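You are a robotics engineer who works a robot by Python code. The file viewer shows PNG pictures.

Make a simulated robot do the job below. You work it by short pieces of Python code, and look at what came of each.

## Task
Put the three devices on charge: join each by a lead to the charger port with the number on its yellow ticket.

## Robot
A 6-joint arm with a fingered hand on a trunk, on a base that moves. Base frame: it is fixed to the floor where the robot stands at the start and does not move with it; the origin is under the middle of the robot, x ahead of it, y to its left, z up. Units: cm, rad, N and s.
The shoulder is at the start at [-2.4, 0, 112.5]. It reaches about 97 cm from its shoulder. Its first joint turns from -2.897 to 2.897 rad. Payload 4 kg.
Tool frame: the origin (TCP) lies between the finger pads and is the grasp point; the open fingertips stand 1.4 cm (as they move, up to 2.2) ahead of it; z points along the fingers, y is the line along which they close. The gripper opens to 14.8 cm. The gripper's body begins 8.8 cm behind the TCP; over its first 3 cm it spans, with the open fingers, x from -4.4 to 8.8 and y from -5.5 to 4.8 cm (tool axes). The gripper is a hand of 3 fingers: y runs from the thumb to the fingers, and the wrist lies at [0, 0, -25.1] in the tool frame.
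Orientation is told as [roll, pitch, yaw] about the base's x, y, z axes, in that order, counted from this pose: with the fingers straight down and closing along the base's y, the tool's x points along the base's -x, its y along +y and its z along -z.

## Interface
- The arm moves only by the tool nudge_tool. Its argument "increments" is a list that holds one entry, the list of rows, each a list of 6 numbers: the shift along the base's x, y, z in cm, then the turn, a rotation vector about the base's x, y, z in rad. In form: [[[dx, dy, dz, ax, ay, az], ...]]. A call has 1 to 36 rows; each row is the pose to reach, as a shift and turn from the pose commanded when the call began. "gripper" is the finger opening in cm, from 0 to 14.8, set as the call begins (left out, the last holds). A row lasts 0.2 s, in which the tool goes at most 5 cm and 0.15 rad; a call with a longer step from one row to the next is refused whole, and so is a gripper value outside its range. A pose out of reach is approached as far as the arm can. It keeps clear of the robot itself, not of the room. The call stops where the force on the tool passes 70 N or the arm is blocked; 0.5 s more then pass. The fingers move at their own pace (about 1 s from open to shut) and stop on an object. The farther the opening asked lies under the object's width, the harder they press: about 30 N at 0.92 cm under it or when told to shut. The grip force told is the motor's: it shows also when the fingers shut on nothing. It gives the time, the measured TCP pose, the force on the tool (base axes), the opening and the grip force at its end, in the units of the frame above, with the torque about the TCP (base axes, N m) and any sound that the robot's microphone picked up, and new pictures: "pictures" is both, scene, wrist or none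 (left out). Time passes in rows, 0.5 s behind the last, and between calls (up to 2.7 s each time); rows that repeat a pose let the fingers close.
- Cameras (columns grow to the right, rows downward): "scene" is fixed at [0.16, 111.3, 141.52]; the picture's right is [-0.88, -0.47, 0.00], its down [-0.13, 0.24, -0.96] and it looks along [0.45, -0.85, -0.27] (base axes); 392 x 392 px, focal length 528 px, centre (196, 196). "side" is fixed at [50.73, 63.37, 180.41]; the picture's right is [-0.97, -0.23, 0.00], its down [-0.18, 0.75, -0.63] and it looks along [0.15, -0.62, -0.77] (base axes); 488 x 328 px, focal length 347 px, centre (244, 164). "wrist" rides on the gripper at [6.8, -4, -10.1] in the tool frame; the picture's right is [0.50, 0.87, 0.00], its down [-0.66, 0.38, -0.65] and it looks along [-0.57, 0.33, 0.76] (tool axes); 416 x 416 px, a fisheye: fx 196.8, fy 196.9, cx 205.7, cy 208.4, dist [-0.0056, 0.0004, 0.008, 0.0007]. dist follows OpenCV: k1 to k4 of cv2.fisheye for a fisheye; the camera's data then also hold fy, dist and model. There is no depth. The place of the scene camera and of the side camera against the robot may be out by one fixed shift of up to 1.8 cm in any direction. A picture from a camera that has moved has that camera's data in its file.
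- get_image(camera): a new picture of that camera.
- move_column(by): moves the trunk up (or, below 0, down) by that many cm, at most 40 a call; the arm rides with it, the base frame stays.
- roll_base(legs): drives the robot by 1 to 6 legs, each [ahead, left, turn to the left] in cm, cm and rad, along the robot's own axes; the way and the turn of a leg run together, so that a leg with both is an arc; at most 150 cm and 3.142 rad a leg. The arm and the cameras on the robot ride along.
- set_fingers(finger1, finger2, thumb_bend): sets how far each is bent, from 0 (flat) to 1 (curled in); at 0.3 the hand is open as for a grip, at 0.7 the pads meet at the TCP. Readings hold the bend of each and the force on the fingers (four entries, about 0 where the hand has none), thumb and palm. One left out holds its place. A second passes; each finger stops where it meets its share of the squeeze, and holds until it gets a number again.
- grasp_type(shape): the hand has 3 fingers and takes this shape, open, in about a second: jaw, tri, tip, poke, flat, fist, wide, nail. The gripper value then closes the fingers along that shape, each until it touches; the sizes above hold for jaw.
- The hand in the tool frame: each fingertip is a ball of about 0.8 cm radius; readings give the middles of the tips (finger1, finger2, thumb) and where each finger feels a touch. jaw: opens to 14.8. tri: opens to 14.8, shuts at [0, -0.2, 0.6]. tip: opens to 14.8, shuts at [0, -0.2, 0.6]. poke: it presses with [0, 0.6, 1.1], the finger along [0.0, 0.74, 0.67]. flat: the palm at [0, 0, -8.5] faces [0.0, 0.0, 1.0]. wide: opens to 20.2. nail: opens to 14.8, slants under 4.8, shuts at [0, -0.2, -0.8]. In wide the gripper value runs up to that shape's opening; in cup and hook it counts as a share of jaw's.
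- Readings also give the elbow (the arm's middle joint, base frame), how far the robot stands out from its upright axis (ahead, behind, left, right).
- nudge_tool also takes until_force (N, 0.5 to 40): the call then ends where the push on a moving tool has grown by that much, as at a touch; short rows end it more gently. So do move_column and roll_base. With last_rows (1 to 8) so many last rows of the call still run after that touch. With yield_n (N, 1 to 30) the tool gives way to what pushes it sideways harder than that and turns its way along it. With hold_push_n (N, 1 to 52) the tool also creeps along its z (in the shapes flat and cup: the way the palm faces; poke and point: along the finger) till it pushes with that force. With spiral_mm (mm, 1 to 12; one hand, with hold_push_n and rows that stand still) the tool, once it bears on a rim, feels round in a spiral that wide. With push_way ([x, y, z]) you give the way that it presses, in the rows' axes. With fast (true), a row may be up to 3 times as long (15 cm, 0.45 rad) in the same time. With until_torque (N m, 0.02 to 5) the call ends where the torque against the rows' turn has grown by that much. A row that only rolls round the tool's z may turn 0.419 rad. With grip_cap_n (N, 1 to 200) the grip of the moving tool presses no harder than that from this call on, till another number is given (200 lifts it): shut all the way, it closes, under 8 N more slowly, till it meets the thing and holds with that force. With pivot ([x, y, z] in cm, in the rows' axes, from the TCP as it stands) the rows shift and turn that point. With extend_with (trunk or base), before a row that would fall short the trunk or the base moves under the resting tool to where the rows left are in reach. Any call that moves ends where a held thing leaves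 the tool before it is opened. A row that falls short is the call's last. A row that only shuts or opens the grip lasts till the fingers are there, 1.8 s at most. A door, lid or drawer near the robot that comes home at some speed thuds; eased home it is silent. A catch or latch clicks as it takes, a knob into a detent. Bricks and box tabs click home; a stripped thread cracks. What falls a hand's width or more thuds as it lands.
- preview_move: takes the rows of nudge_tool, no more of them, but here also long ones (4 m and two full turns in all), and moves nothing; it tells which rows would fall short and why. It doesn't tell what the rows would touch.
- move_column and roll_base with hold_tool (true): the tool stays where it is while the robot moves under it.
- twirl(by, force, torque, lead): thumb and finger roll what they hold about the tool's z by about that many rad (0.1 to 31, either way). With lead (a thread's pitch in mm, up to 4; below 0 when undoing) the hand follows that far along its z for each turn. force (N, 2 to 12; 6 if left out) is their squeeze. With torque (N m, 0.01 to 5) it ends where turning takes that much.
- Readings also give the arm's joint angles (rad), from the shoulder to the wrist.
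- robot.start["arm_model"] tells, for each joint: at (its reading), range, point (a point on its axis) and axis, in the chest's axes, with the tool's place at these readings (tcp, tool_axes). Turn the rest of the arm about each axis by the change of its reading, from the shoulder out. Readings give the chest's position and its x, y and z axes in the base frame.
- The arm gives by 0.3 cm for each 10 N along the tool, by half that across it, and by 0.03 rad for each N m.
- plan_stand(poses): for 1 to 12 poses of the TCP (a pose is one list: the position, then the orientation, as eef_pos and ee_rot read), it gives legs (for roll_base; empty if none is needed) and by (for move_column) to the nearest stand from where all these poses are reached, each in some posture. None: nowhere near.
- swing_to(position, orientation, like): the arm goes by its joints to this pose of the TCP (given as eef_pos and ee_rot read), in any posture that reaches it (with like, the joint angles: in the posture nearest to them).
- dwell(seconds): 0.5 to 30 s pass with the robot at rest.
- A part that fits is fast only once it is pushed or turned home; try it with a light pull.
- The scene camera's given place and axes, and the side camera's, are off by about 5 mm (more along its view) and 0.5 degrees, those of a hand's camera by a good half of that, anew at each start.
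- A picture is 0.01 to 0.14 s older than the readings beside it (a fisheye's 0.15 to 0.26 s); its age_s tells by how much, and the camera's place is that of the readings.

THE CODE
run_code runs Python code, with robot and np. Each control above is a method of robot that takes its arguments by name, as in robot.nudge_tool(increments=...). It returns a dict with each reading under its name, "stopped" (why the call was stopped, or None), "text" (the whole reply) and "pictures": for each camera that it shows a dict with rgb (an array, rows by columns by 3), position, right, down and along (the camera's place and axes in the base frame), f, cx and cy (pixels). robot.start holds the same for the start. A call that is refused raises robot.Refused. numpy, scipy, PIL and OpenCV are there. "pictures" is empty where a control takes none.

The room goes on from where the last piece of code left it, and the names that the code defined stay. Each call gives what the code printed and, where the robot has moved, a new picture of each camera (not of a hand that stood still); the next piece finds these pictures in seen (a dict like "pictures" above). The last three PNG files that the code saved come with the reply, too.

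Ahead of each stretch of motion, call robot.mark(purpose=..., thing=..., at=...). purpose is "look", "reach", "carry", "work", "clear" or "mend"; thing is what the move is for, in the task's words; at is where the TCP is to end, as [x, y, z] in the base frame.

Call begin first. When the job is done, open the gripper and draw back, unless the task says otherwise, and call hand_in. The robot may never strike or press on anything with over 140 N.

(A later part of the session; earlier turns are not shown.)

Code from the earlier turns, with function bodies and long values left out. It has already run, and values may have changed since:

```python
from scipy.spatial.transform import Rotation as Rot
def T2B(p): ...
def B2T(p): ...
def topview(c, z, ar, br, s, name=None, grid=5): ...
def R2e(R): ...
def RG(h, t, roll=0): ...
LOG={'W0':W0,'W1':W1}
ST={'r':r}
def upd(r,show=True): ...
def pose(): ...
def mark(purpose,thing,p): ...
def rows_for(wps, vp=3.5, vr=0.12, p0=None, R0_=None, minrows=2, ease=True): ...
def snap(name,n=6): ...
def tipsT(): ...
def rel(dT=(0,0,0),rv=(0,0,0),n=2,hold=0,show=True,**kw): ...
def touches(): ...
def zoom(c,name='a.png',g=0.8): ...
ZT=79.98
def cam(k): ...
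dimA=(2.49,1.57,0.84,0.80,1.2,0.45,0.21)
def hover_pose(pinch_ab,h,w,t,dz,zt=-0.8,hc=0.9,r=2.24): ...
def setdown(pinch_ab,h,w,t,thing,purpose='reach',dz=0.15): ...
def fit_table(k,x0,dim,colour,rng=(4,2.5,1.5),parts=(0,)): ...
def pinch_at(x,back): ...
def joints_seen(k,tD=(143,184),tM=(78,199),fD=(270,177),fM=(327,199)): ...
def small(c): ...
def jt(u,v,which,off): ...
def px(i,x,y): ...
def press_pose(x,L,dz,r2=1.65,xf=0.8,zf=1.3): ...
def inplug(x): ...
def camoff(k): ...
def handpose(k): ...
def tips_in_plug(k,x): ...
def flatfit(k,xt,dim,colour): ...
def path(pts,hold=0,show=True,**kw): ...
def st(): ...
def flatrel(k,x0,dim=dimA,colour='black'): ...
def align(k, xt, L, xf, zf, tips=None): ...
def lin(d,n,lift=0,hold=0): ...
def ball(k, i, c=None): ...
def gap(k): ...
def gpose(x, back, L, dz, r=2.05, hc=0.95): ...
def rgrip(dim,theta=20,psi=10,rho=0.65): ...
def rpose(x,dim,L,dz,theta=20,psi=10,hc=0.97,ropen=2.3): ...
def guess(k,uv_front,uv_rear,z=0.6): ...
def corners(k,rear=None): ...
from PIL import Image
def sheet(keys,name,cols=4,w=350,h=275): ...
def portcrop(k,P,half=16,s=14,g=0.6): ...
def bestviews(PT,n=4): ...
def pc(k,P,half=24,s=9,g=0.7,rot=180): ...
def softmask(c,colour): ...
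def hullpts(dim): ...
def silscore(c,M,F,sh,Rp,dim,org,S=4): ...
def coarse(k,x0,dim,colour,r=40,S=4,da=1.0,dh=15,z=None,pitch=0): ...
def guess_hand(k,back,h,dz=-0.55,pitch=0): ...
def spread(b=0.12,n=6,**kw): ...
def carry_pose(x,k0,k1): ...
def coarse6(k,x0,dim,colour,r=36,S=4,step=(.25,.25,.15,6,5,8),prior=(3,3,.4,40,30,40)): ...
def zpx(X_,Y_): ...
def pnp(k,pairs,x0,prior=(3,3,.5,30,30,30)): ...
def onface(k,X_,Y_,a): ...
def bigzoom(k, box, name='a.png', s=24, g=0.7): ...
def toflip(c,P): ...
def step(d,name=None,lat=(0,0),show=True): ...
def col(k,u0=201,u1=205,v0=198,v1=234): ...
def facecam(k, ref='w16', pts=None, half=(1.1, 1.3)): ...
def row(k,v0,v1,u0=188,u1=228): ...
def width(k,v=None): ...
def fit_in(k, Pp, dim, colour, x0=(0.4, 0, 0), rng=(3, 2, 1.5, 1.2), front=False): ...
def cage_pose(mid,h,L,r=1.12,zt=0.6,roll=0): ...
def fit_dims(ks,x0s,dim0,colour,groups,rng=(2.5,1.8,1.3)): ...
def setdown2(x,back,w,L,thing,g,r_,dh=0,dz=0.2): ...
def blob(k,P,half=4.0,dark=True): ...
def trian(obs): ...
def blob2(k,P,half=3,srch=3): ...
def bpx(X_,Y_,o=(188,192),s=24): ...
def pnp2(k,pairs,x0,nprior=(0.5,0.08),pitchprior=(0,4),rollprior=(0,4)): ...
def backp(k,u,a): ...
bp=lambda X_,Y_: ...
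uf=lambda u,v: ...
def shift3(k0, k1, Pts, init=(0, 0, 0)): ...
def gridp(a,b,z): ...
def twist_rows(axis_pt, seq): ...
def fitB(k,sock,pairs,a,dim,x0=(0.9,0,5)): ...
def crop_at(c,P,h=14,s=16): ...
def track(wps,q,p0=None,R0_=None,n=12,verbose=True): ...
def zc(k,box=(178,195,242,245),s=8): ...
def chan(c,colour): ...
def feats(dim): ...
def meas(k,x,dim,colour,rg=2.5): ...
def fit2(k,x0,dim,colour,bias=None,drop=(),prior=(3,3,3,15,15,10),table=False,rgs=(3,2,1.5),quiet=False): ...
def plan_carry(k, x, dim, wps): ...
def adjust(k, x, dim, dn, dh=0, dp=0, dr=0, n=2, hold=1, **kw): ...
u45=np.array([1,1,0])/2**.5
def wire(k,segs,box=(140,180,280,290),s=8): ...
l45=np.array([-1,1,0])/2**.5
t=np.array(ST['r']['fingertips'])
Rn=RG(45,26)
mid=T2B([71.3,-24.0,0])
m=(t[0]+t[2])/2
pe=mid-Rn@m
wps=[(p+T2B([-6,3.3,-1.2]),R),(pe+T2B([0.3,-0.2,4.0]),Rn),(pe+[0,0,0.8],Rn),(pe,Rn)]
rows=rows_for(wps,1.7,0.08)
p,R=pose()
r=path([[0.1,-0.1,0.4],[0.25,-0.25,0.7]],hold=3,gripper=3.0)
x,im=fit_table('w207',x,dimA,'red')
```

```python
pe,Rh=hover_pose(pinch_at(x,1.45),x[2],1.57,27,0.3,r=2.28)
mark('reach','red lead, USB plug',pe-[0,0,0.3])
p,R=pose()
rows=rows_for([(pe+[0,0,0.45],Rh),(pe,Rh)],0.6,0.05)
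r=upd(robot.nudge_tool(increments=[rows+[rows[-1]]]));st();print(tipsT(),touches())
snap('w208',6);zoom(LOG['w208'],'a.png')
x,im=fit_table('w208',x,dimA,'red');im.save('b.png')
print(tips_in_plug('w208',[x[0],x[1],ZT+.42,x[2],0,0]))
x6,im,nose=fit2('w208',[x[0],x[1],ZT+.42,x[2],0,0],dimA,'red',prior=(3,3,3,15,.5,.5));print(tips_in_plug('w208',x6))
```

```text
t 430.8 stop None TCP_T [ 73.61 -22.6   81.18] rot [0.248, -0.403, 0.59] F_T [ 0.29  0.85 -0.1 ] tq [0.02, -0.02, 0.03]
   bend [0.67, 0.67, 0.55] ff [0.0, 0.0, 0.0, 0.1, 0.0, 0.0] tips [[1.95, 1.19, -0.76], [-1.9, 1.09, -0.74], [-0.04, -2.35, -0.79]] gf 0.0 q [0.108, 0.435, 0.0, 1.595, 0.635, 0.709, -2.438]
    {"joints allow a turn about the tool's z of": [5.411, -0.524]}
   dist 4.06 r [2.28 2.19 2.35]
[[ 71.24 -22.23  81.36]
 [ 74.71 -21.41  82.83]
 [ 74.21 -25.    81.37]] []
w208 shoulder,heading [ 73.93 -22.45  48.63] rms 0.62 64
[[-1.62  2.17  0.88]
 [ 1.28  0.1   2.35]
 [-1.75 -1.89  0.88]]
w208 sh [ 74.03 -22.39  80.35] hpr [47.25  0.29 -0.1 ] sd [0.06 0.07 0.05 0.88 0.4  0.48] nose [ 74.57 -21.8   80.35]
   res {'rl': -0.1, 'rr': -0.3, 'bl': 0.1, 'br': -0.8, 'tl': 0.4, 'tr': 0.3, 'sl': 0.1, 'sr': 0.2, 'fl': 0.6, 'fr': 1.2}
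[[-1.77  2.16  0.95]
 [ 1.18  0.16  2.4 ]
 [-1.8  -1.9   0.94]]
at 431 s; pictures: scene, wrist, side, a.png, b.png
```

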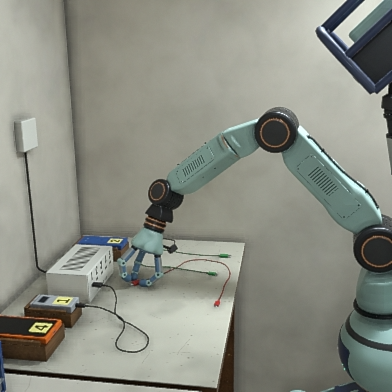

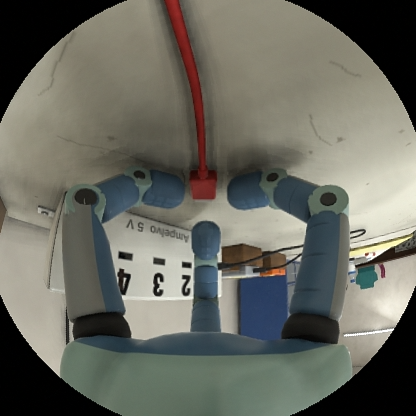

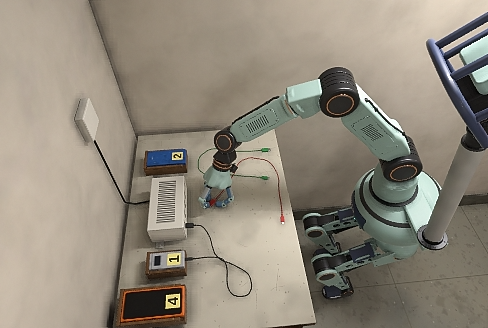

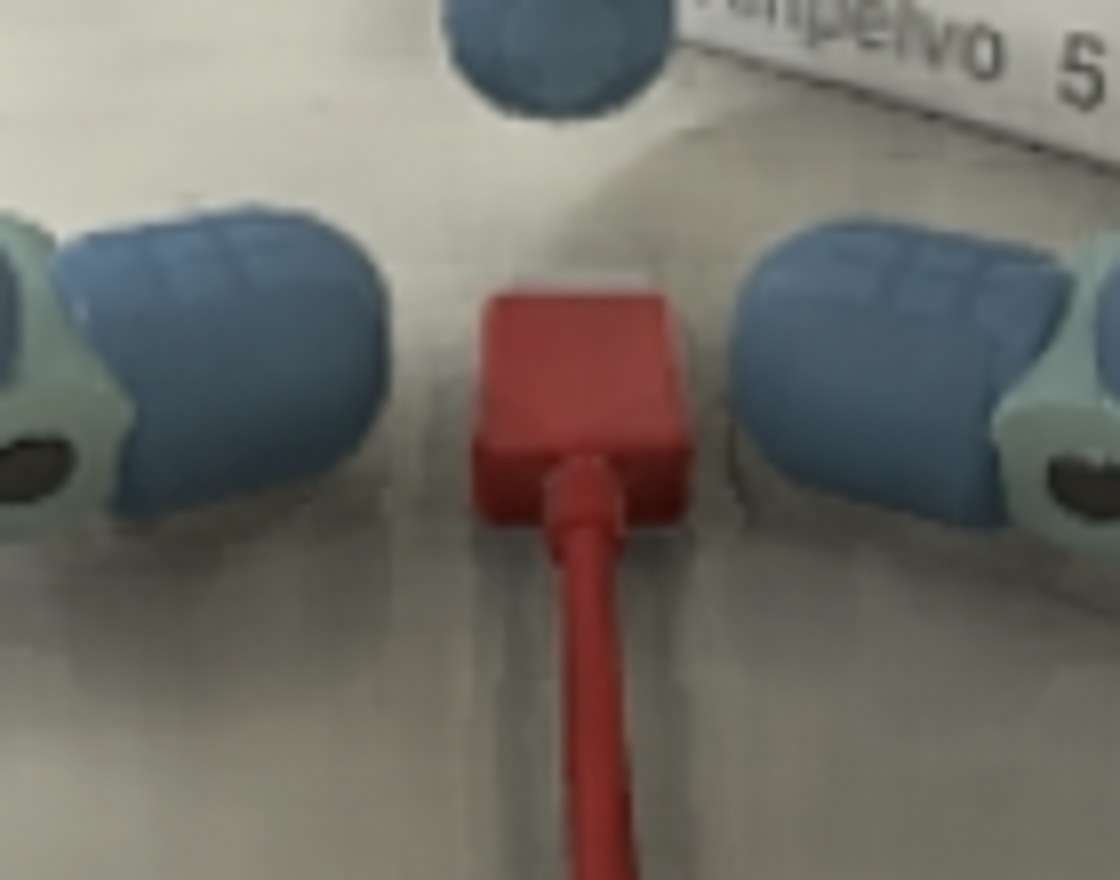

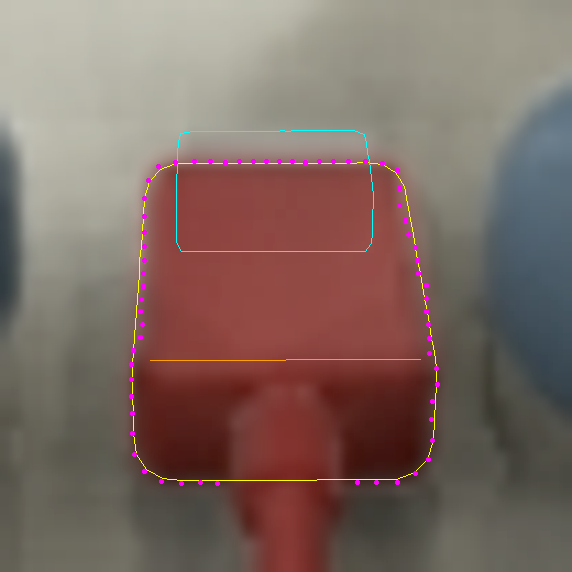

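```python
h=np.radians(x[2]);f_=np.array([np.cos(h),np.sin(h),0]);l_=np.array([-np.sin(h),np.cos(h),0])
d=0.0*f_-0.14*l_
r=path([d*0.8+[0,0,-0.25],d+[0,0,-0.5]],show=False)
r=rel((0,0,0),n=3,hold_push_n=3,push_way=[0,0,-1]);print(tipsT(),touches())
if not r['stopped']:
    r=rel(n=8,gripper=1.1,grip_cap_n=5,hold_push_n=3,push_way=[0,0,-1]);st();print(tipsT(),touches())
snap('w209');zoom(LOG['w209'],'a.png')
if not r['stopped']:
    mark('carry','red lead, USB plug to port 4',T2B([80.5,-24.05,84.0]))
    r=path([[0,0,0.3],[0,0,0.8],[0,0,1.3]]);st();print(tipsT(),touches())
snap('w210');zoom(LOG['w210'],'b.png')
x6,im,nose=fit2('w210',guess_hand('w210',1.45,x[2],dz=-0.5),dimA,'red');im.save('c.png');print(tips_in_plug('w210',x6))
```

```text
t 432.4 stop None TCP_T [ 73.63 -22.86  80.66] rot [0.245, -0.402, 0.59] F_T [ 1.31 -1.72  3.5 ] tq [-0.07, -0.05, 0.02]
   bend [0.67, 0.67, 0.56] ff [0.6, 0.0, 0.0, 0.1, 3.5, 0.1] tips [[1.94, 1.22, -0.94], [-1.9, 1.09, -0.74], [0.01, -2.15, -0.75]] gf 0.0 q [0.11, 0.442, 0.0, 1.593, 0.641, 0.702, -2.445]
    {'mean force': [0.74, 0.06, 2.48], 'touch': [[2.49, 0.86, -0.07], None, [0.53, -2.63, -0.07]], "joints allow a turn about the tool's z of": [5.411, -0.524]}
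[[ 71.2  -22.52  81.01]
 [ 74.73 -21.67  82.31]
 [ 74.12 -25.08  80.85]] [[71.1, -22.69, 79.94], None, [74.03, -25.42, 79.93]]
t 434.1 stop None TCP_T [ 73.6  -22.9   80.59] rot [0.245, -0.4, 0.592] F_T [ 0.57 -0.2   2.7 ] tq [-0.06, -0.01, 0.02]
   bend [0.71, 0.74, 0.58] ff [5.2, 0.0, 0.0, 0.1, 7.4, 0.0] tips [[1.36, 0.94, -0.79], [-0.92, 0.67, -1.17], [-0.03, -1.66, -0.86]] gf 4.9 q [0.11, 0.443, 0.0, 1.595, 0.642, 0.7, -2.449]
    {'mean force': [0.08, -0.24, 2.13], 'touch': [[1.09, 0.38, -0.27], None, [0.38, -1.37, -0.28]], "joints allow a turn about the tool's z of": [5.411, -0.524]}
   dist 2.95 r [1.65 1.14 1.66] n0 [-0.27 -0.56  0.52] n2 [0.41 0.29 0.58]
[[ 71.83 -22.62  80.98]
 [ 73.83 -22.45  82.14]
 [ 73.93 -24.69  81.  ]] [[72.42, -22.9, 80.49], None, [73.64, -24.33, 80.39]]
t 435.1 stop None TCP_T [ 73.64 -22.92  81.61] rot [0.247, -0.4, 0.592] F_T [0.01 0.95 0.5 ] tq [0.01, 0.01, 0.04]
   bend [0.71, 0.73, 0.58] ff [3.2, 0.1, 0.1, 0.1, 3.2, 0.1] tips [[1.39, 0.91, -0.83], [-1.05, 0.6, -1.03], [0.06, -1.69, -0.85]] gf 3.0 q [0.112, 0.426, 0.0, 1.588, 0.627, 0.721, -2.428]
    {'touch': [[1.19, 0.12, -0.27], None, [0.46, -1.15, -0.41]], "joints allow a turn about the tool's z of": [5.411, -0.524]}
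   dist 2.92 r [1.66 1.21 1.69] n0 [-0.2  -0.79  0.56] n2 [0.4  0.54 0.44]
[[ 71.84 -22.7   82.01]
 [ 74.06 -22.47  83.07]
 [ 73.91 -24.76  81.97]] [[72.46, -23.18, 81.41], None, [73.5, -24.22, 81.54]]
w210 sh [ 73.84 -22.47  81.48] hpr [47.65 -0.49  0.25] sd [0.09 0.09 0.05 1.69 0.62 1.55] nose [ 74.38 -21.88  81.48]
   res {'rl': -0.4, 'rr': -0.4, 'bl': -0.3, 'br': 0.5, 'tl': 0.8, 'tr': -1.2, 'sl': 0.7, 'sr': -0.7, 'fl': 1.5, 'fr': 1.8}
[[-1.38  1.49  0.52]
 [ 0.27  0.01  1.6 ]
 [-1.52 -1.42  0.48]]
at 435 s; pictures: scene, wrist, side, a.png, b.png, c.png
```

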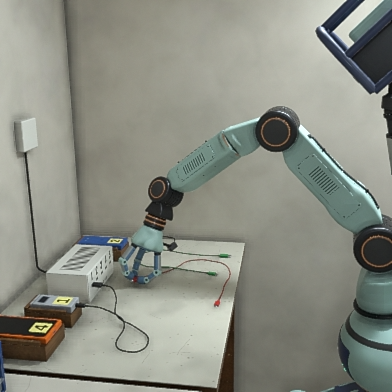

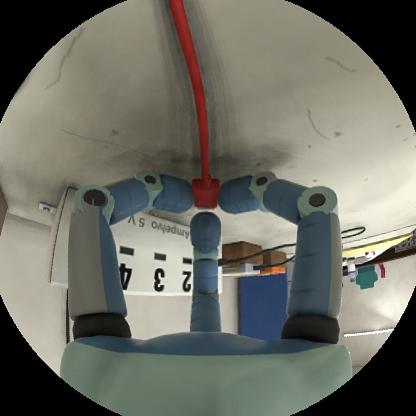

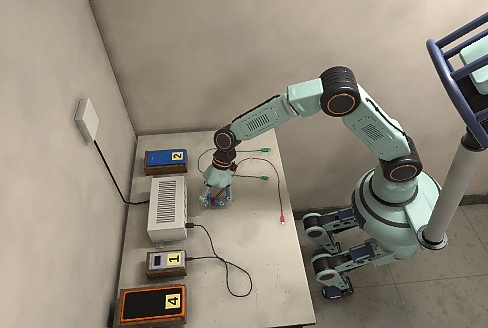

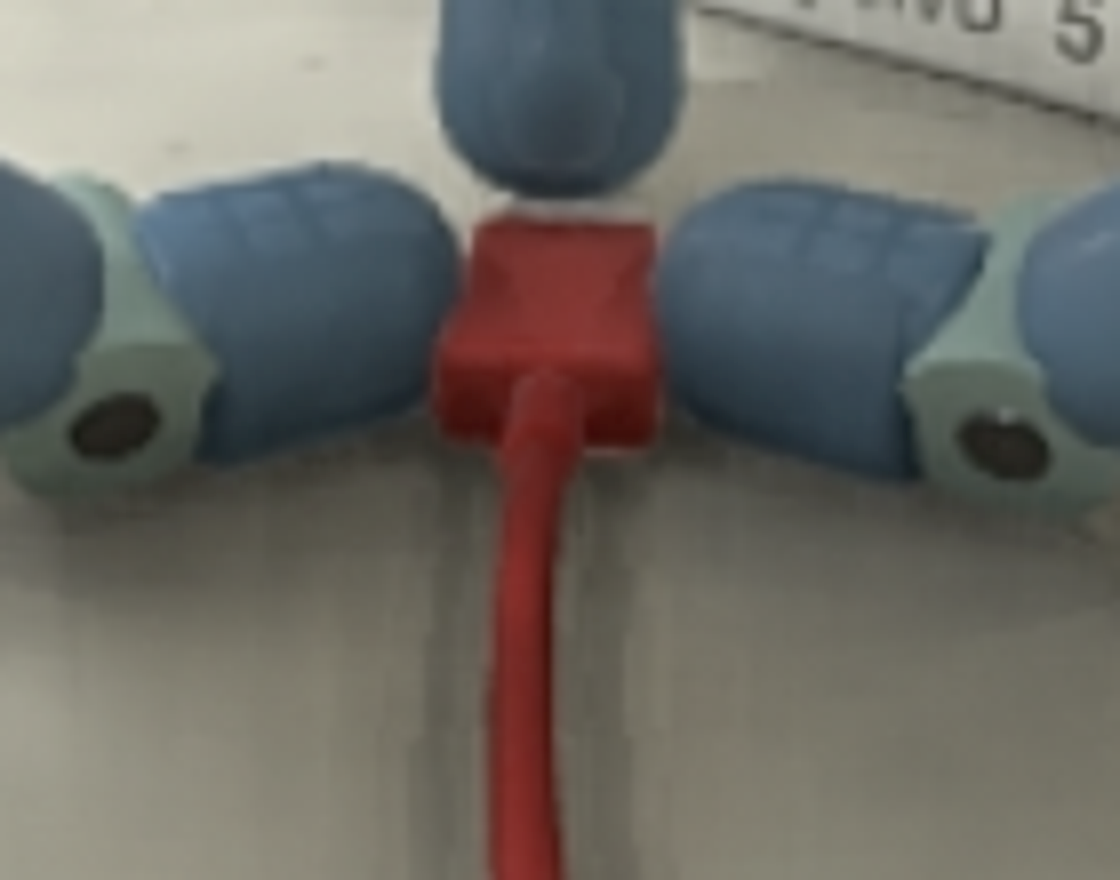

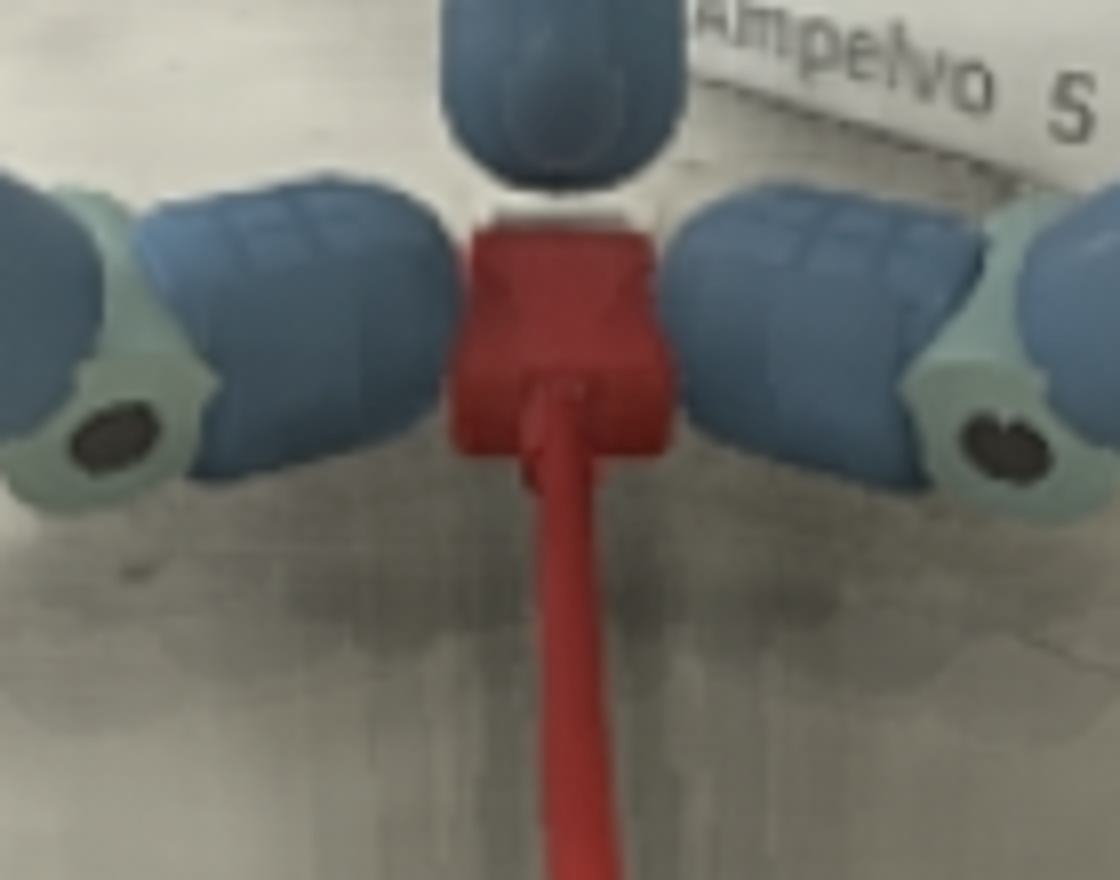

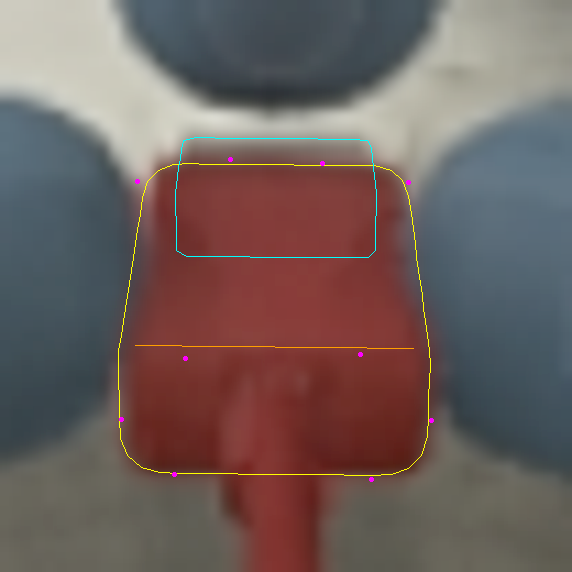

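```python
CORN=np.array([81.68,-30.3,87.95])
p,R=pose();t=np.array(ST['r']['fingertips']);m=(t[0]+t[2])/2
Rn=RG(45,27)
mid=CORN+0.15*u45+[0,0,0.42+0.5+0.45]
pe=T2B(mid)-Rn@m
wps=[(p+T2B([1.0,-1.5,4.0]),R),(pe+T2B([-3.0,1.2,0.4]),Rn),(pe+[0,0,0.3],Rn),(pe,Rn)]
rows=rows_for(wps,1.8,0.1)
for q in rows:
    Rq=Rot.from_rotvec(q[3:]).as_matrix()@R;pq=p+q[:3];print(B2T(pq+Rq@m).round(1),B2T(pq+Rq@np.array([-5.2,3,-2.5])).round(1))
mark('mend','red lead, USB plug (seat it deeper in the pinch)',pe-[0,0,0.8])
r=upd(robot.nudge_tool(increments=[rows+[rows[-1]]]));st();print(tipsT(),touches())
snap('w211',8);zoom(LOG['w211'],'a.png')
x6,im,nose=fit2('w211',carry_pose(x6,'w210','w211'),dimA,'red');print(tips_in_plug('w211',x6).round(2).tolist())
CS=[(CORN,CORN+[0,0,-7.95]),(CORN,CORN+[0,10,0]),(CORN,CORN+[10,0,0])]
wire('w211',CS,(110,160,310,320),6).save('b.png')
k='w211';p,R=handpose(k);t=LOG[k]['tips'];mid=B2T(p+R@(t[0]+t[2])/2);print(mid,(mid-CORN)@u45,(mid-CORN)@l45)
topview(cam(k),ZT,(78,94),(-35,-22),60,grid=1).save('c.png')
```

```text
[ 72.9 -23.9  82.5] [ 76.5 -19.9  87.1]
[ 73.1 -24.2  83.7] [ 76.7 -20.3  88.3]
[ 73.5 -24.8  85.2] [ 77.2 -20.9  89.8]
[ 74.1 -25.5  86.5] [ 77.8 -21.6  91. ]
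[ 75.  -26.4  87.6] [ 78.7 -22.5  92.2]
[ 76.2 -27.4  88.7] [ 79.9 -23.5  93.3]
[ 77.5 -28.3  89.5] [ 81.3 -24.5  94. ]
[ 78.9 -29.1  89.7] [ 82.7 -25.3  94.3]
[ 80.9 -29.8  89.7] [ 84.7 -26.1  94.3]
[ 81.8 -30.2  89.6] [ 85.5 -26.4  94.2]
[ 81.8 -30.2  89.3] [ 85.6 -26.4  93.9]
t 437.6 stop None TCP_T [ 82.61 -29.19  88.99] rot [0.249, -0.407, 0.545] F_T [-0.13 -0.06 -0.4 ] tq [0.0, -0.01, -0.04]
   bend [0.71, 0.73, 0.58] ff [3.1, 0.0, 0.0, 0.1, 3.1, 0.0] tips [[1.39, 0.91, -0.83], [-1.05, 0.6, -1.03], [0.06, -1.69, -0.85]] gf 3.2 q [0.199, 0.614, 0.0, 1.018, 0.494, 1.07, -2.22]
    {'touch': [[1.16, 0.15, -0.35], None, [0.4, -1.18, -0.33]], "joints allow a turn about the tool's z of": [5.236, -0.698]}
   dist 2.92 r [1.66 1.21 1.69] n0 [-0.23 -0.76  0.48] n2 [0.34 0.51 0.52]
[[ 80.82 -28.88  89.38]
 [ 83.04 -28.76  90.46]
 [ 82.78 -31.04  89.34]] [[81.41, -29.39, 88.88], None, [82.49, -30.47, 88.86]]
w211 sh [ 82.77 -29.04  88.89] hpr [44.66  2.6  -0.56] sd [0.08 0.08 0.04 1.29 0.61 1.49] nose [ 83.34 -28.48  88.92]
   res {'rl': -0.5, 'rr': -0.5, 'bl': -0.2, 'br': 0.6, 'tl': 0.6, 'tr': -1.3, 'sl': 0.4, 'sr': -0.4, 'fl': 1.2, 'fr': 1.3}
[[-1.31, 1.51, 0.52], [0.4, 0.02, 1.5], [-1.44, -1.41, 0.45]]
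[ 81.75 -29.98  89.31] 0.27049933547296534 0.17857088791763476
at 438 s; pictures: scene, wrist, side, a.png, b.png, c.png
```

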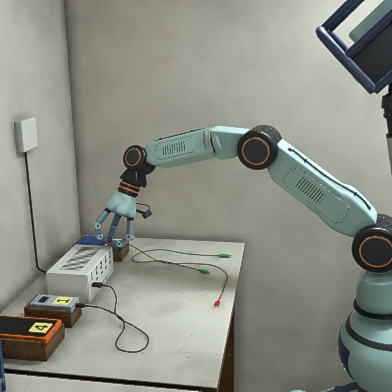

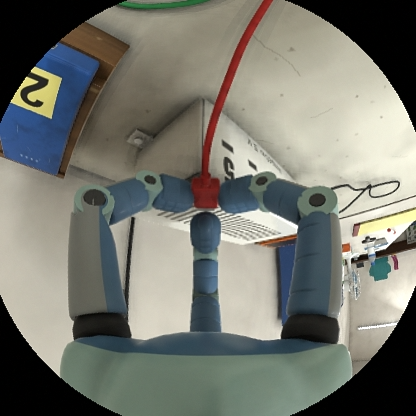

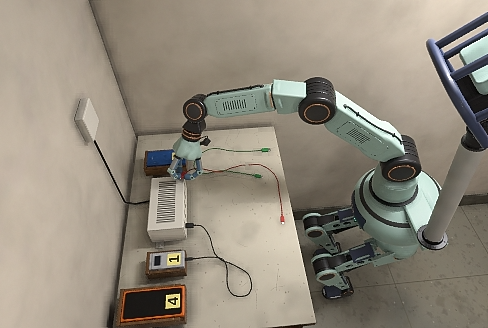

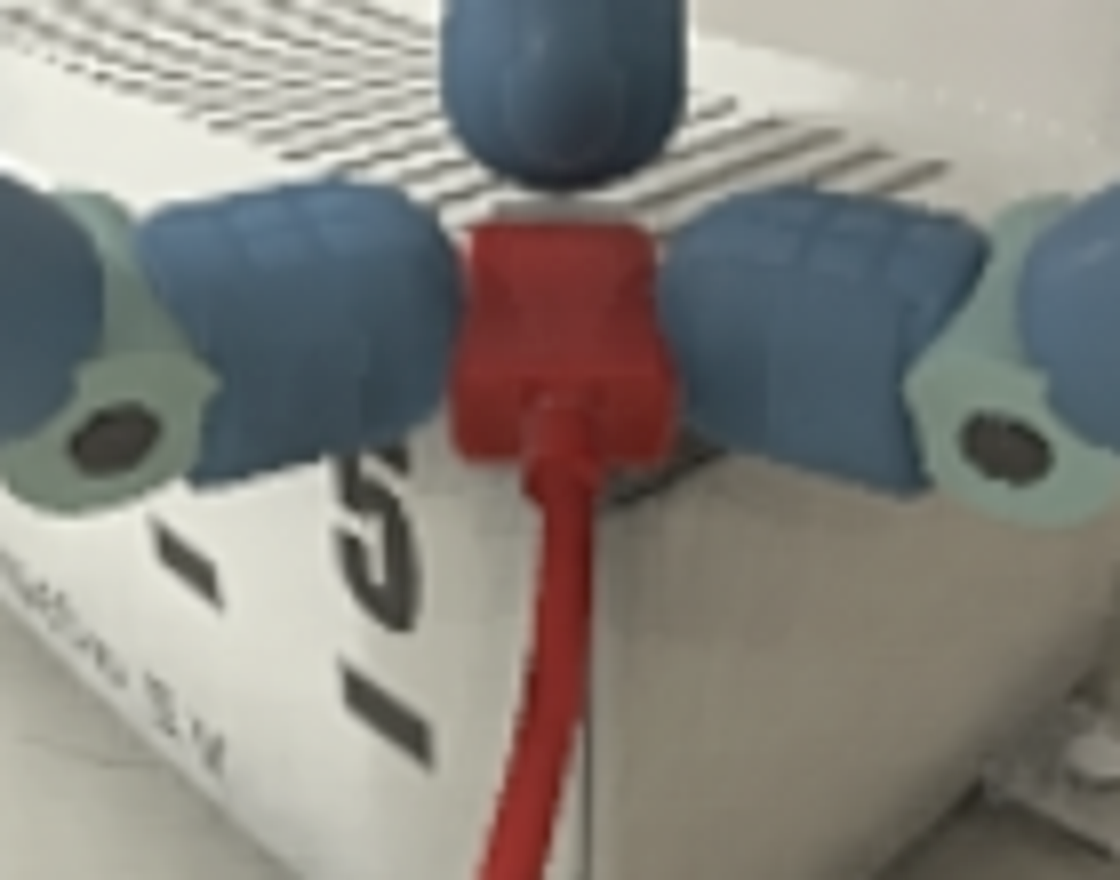

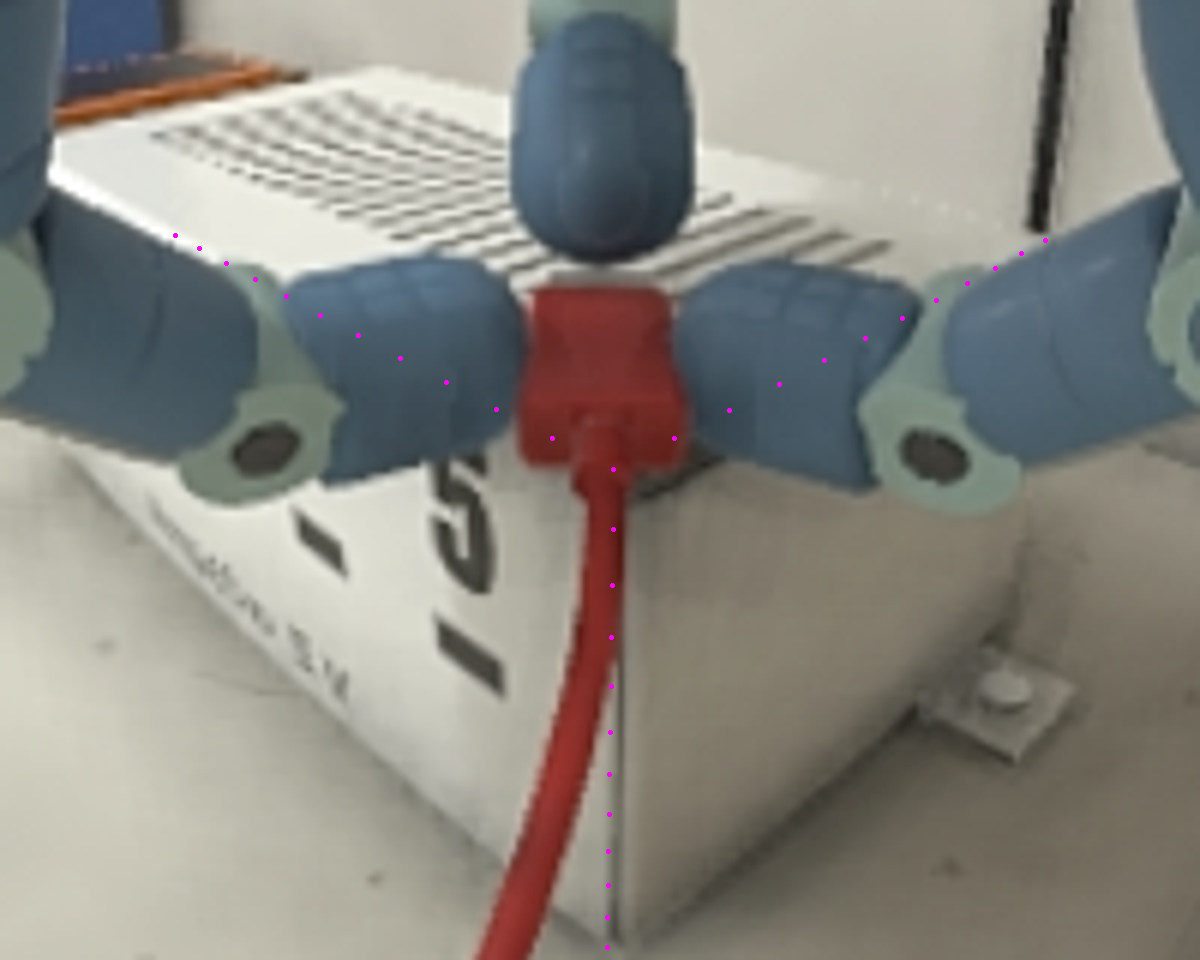

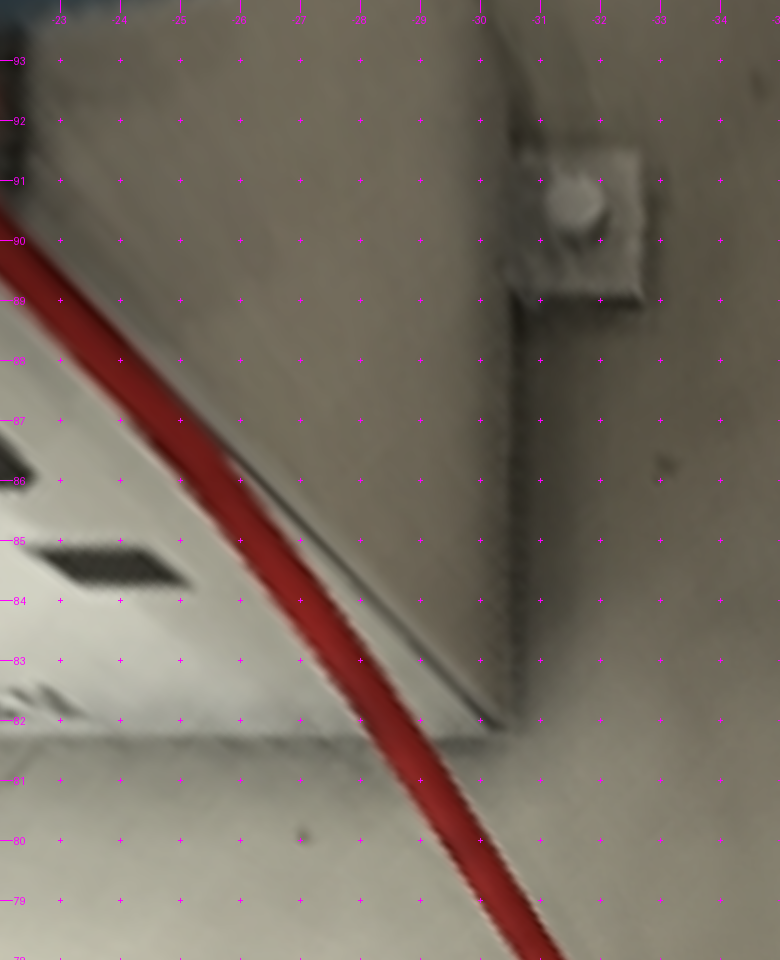

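```python
d=-0.04*l45-0.22*u45
r=path([d*0.7+[0,0,-0.15],d+[0,0,-0.35]]+[d+[0,0,-z] for z in (0.55,0.72,0.88,1.02,1.12)],hold=1);st();print(tipsT(),touches())
snap('w212',8);zoom(LOG['w212'],'a.png')
W=Image.new('RGB',(512*3,400))
for i,k in enumerate(['w124','w211','w212']):W.paste(zc(k),(512*i,0))
W.save('b.png')
```

```text
t 439.5 stop None TCP_T [ 82.49 -29.52  88.24] rot [0.249, -0.409, 0.546] F_T [-0.75  0.58  6.1 ] tq [-0.01, 0.05, -0.03]
   bend [0.71, 0.73, 0.59] ff [5.9, 2.5, 0.0, 0.0, 5.2, 0.0] tips [[1.28, 0.79, -0.89], [-1.05, 0.6, -1.03], [0.05, -1.65, -0.93]] gf 5.3 q [0.204, 0.62, 0.0, 1.035, 0.503, 1.052, -2.236]
    {'touch': [[1.05, 0.35, -0.84], [-0.58, 0.51, -0.41], [0.19, -1.12, -0.87]], "joints allow a turn about the tool's z of": [5.236, -0.698]}
   dist 2.73 r [1.5  1.21 1.65] n0 [-0.23 -0.44  0.05] n2 [0.14 0.53 0.06]
[[ 80.82 -29.33  88.7 ]
 [ 82.92 -29.09  89.71]
 [ 82.64 -31.36  88.67]] [[81.17, -29.67, 88.65], [82.73, -29.07, 88.95], [82.38, -30.88, 88.68]]
at 440 s; pictures: scene, wrist, side, a.png, b.png
```

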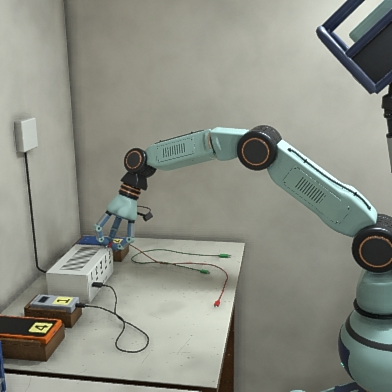

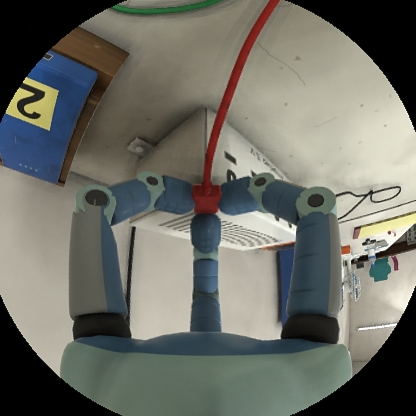

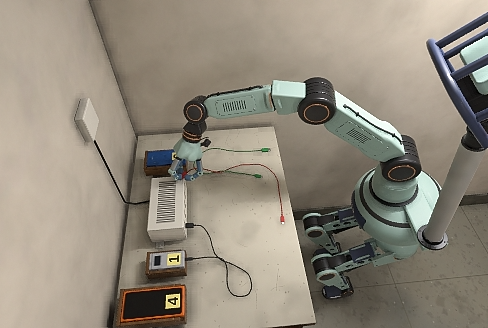

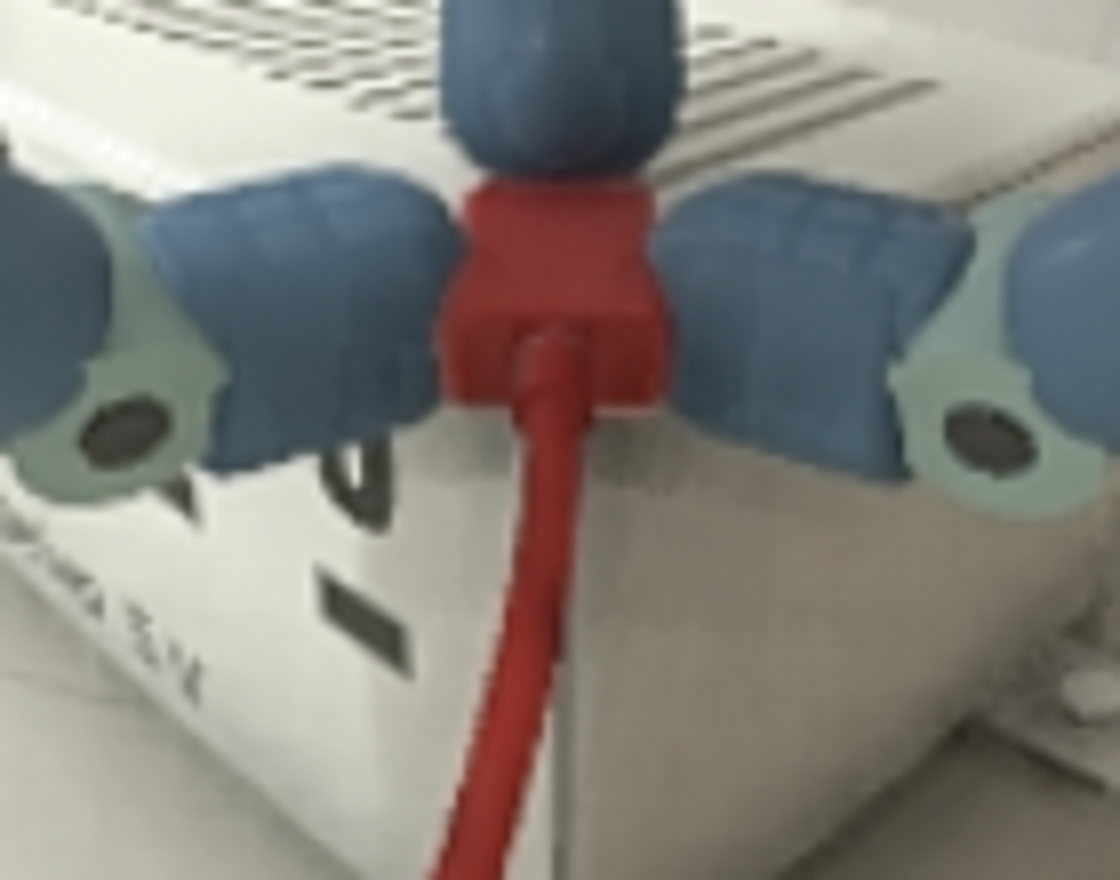

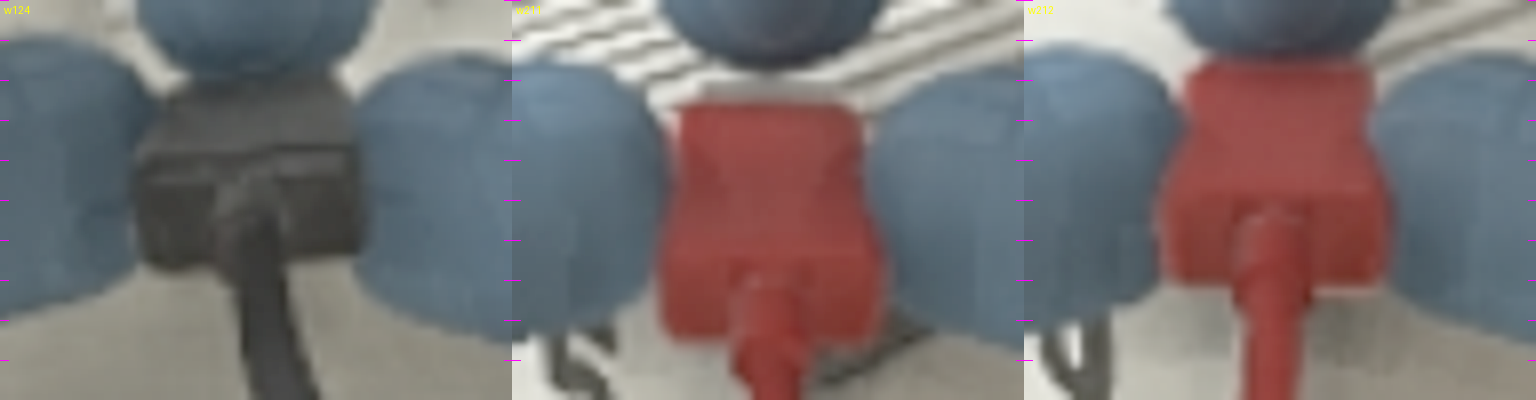

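```python
mark('carry','red lead, USB plug to port 4',T2B([80.5,-24.05,84.0]))
r=path([[0,0,0.3],[0,0,0.7],[0,0,1.1]],hold=2,grip_cap_n=12);st();print(tipsT(),touches())
snap('w213',8);zoom(LOG['w213'],'a.png')
x6,im,nose=fit2('w213',guess_hand('w213',1.4,45,dz=-0.2),dimA,'red');im.save('b.png');print(tips_in_plug('w213',x6).round(2).tolist())
```

```text
t 440.6 stop None TCP_T [ 82.43 -29.47  89.04] rot [0.249, -0.409, 0.544] F_T [-0.73  0.04 -0.8 ] tq [0.02, 0.02, 0.05]
   bend [0.71, 0.74, 0.59] ff [10.6, 7.4, 0.0, 0.0, 10.6, 0.0] tips [[1.32, 0.8, -0.77], [-0.95, 0.63, -0.97], [0.05, -1.65, -0.93]] gf 11.5 q [0.204, 0.611, 0.0, 1.025, 0.497, 1.068, -2.227]
    {'mean force': [0.24, -0.21, 0.04], 'touch': [[1.04, 0.34, -0.58], [-0.54, 0.31, -0.31], [0.35, -1.04, -0.6]], "joints allow a turn about the tool's z of": [5.236, -0.698]}
   dist 2.76 r [1.54 1.14 1.65] n0 [-0.28 -0.46  0.19] n2 [0.3  0.61 0.33]
[[ 80.75 -29.23  89.38]
 [ 82.77 -29.01  90.42]
 [ 82.57 -31.31  89.47]] [[81.2, -29.54, 89.22], [82.72, -29.18, 89.6], [82.23, -30.69, 89.2]]
w213 sh [ 82.72 -29.3   89.26] hpr [44.52  1.97 -1.7 ] sd [0.07 0.08 0.04 1.12 0.55 1.29] nose [ 83.29 -28.74  89.29]
   res {'rl': -0.4, 'rr': -0.4, 'bl': -0.1, 'br': 0.4, 'tl': 0.5, 'tr': -0.9, 'sl': 0.6, 'sr': -0.5, 'fl': 1.0, 'fr': 1.1}
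[[-1.3, 1.37, 0.19], [0.33, 0.07, 1.13], [-1.46, -1.39, 0.2]]
at 441 s; pictures: scene, wrist, side, a.png, b.png
```

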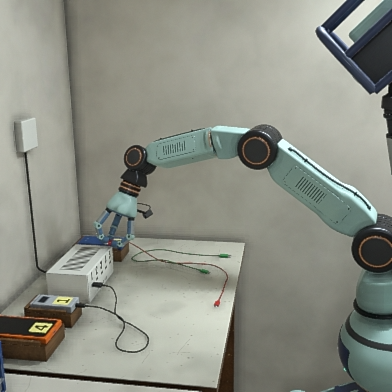

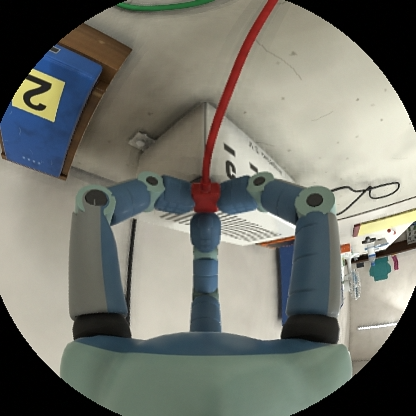

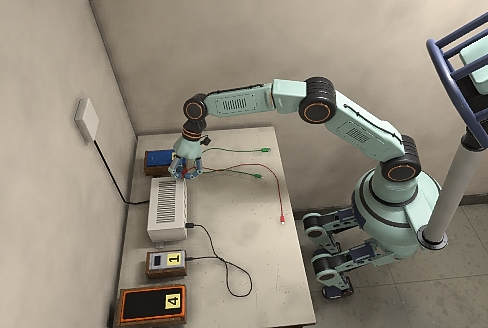

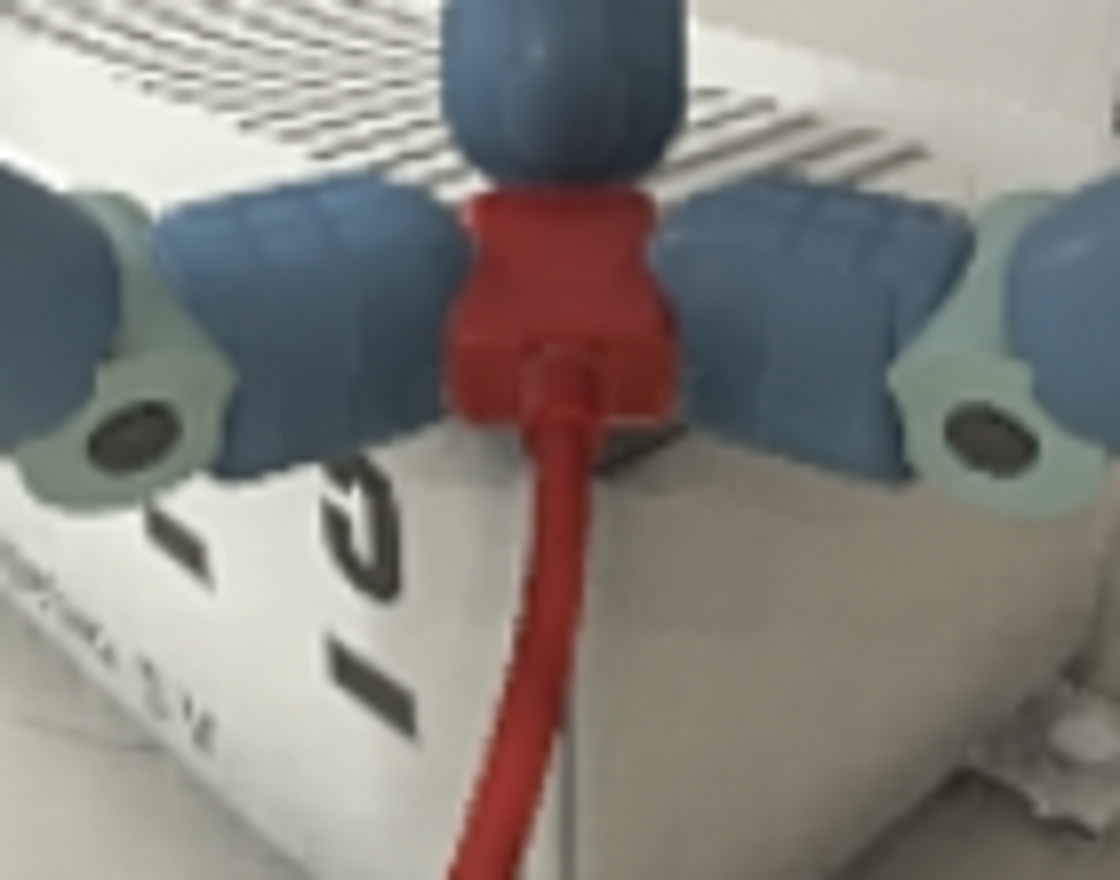

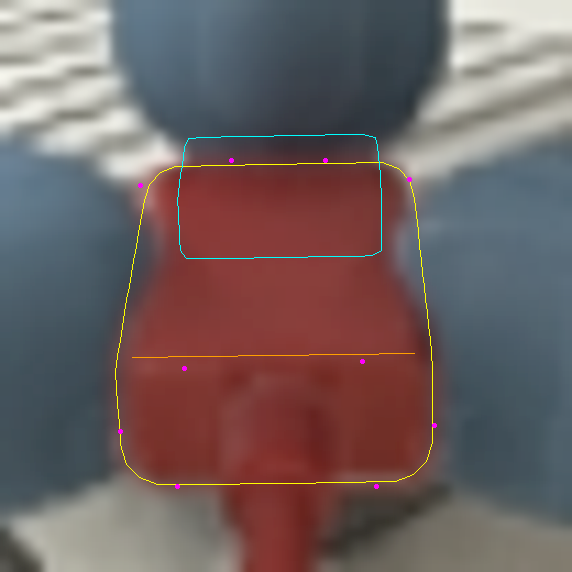

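```python
for i in range(6):
    r=upd(robot.set_fingers(finger2=0.12),False);print(r['t'],r['bend'],r['finger forces'],r['stopped']);st()
    if r['stopped'] or min(r['finger forces'][0],r['finger forces'][4])<4.0:break
    if np.hypot(*r['fingertips'][1][:2])>9.2:break
print(tipsT(),touches())
snap('w214');zoom(LOG['w214'],'a.png')
x6,im,nose=fit2('w214',x6,dimA,'red');im.save('b.png');print(tips_in_plug('w214',x6))
```

```text
441.9 [0.72, 0.58, 0.59] [10.2, 0.0, 0.0, 0.1, 10.3, 0.1] None
   dist 2.75 r [1.43 3.36 1.65] n0 [-0.24 -0.44  0.15] n2 [0.08 0.53 0.11]
443.2 [0.72, 0.41, 0.6] [10.0, 0.0, 0.1, 0.1, 10.3, 0.0] None
   dist 2.70 r [1.39 6.35 1.65] n0 [-0.27 -0.42  0.02] n2 [0.14 0.59 0.28]
444.1 [0.72, 0.34, 0.59] [12.0, 0.1, 0.1, 0.0, 11.2, 0.0] None
   dist 2.57 r [1.4  7.49 1.44] n0 [-0.14 -0.51  0.06] n2 [ 0.12  0.43 -0.05]
445.0 [0.72, 0.3, 0.58] [12.3, 0.0, 0.1, 0.1, 10.9, 0.0] None
   dist 2.57 r [1.4  8.19 1.44] n0 [-0.21 -0.53  0.09] n2 [0.13 0.53 0.  ]
445.9 [0.72, 0.24, 0.99] [12.5, 0.0, 0.1, 0.1, 10.9, 0.1] None
   dist 2.57 r [1.4  8.92 1.44] n0 [-0.2  -0.58  0.21] n2 [0.16 0.42 0.03]
446.8 [0.72, 0.16, 0.99] [12.4, 0.0, 0.0, 0.1, 11.0, 0.1] None
   dist 2.57 r [1.4  9.86 1.44] n0 [-0.22 -0.59  0.26] n2 [ 0.24  0.33 -0.03]
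[[ 80.91 -29.11  89.62]
 [ 88.51 -23.34  93.79]
 [ 82.54 -31.09  89.46]] [[81.37, -29.53, 89.34], None, [82.22, -30.84, 89.47]]
w214 sh [ 82.82 -29.31  89.47] hpr [39.74  5.18  2.6 ] sd [0.08 0.08 0.04 0.84 0.58 1.47] nose [ 83.44 -28.8   89.54]
   res {'rl': -0.9, 'rr': -0.8, 'bl': 0.1, 'br': 1.2, 'tl': 0.1, 'tr': -1.1, 'sl': 0.5, 'sr': -0.2, 'fl': 0.4, 'fr': 0.4}
[[-1.27  1.33  0.19]
 [ 8.61  1.02  3.48]
 [-1.3  -1.24  0.15]]
at 447 s; pictures: scene, wrist, side, a.png, b.png
```

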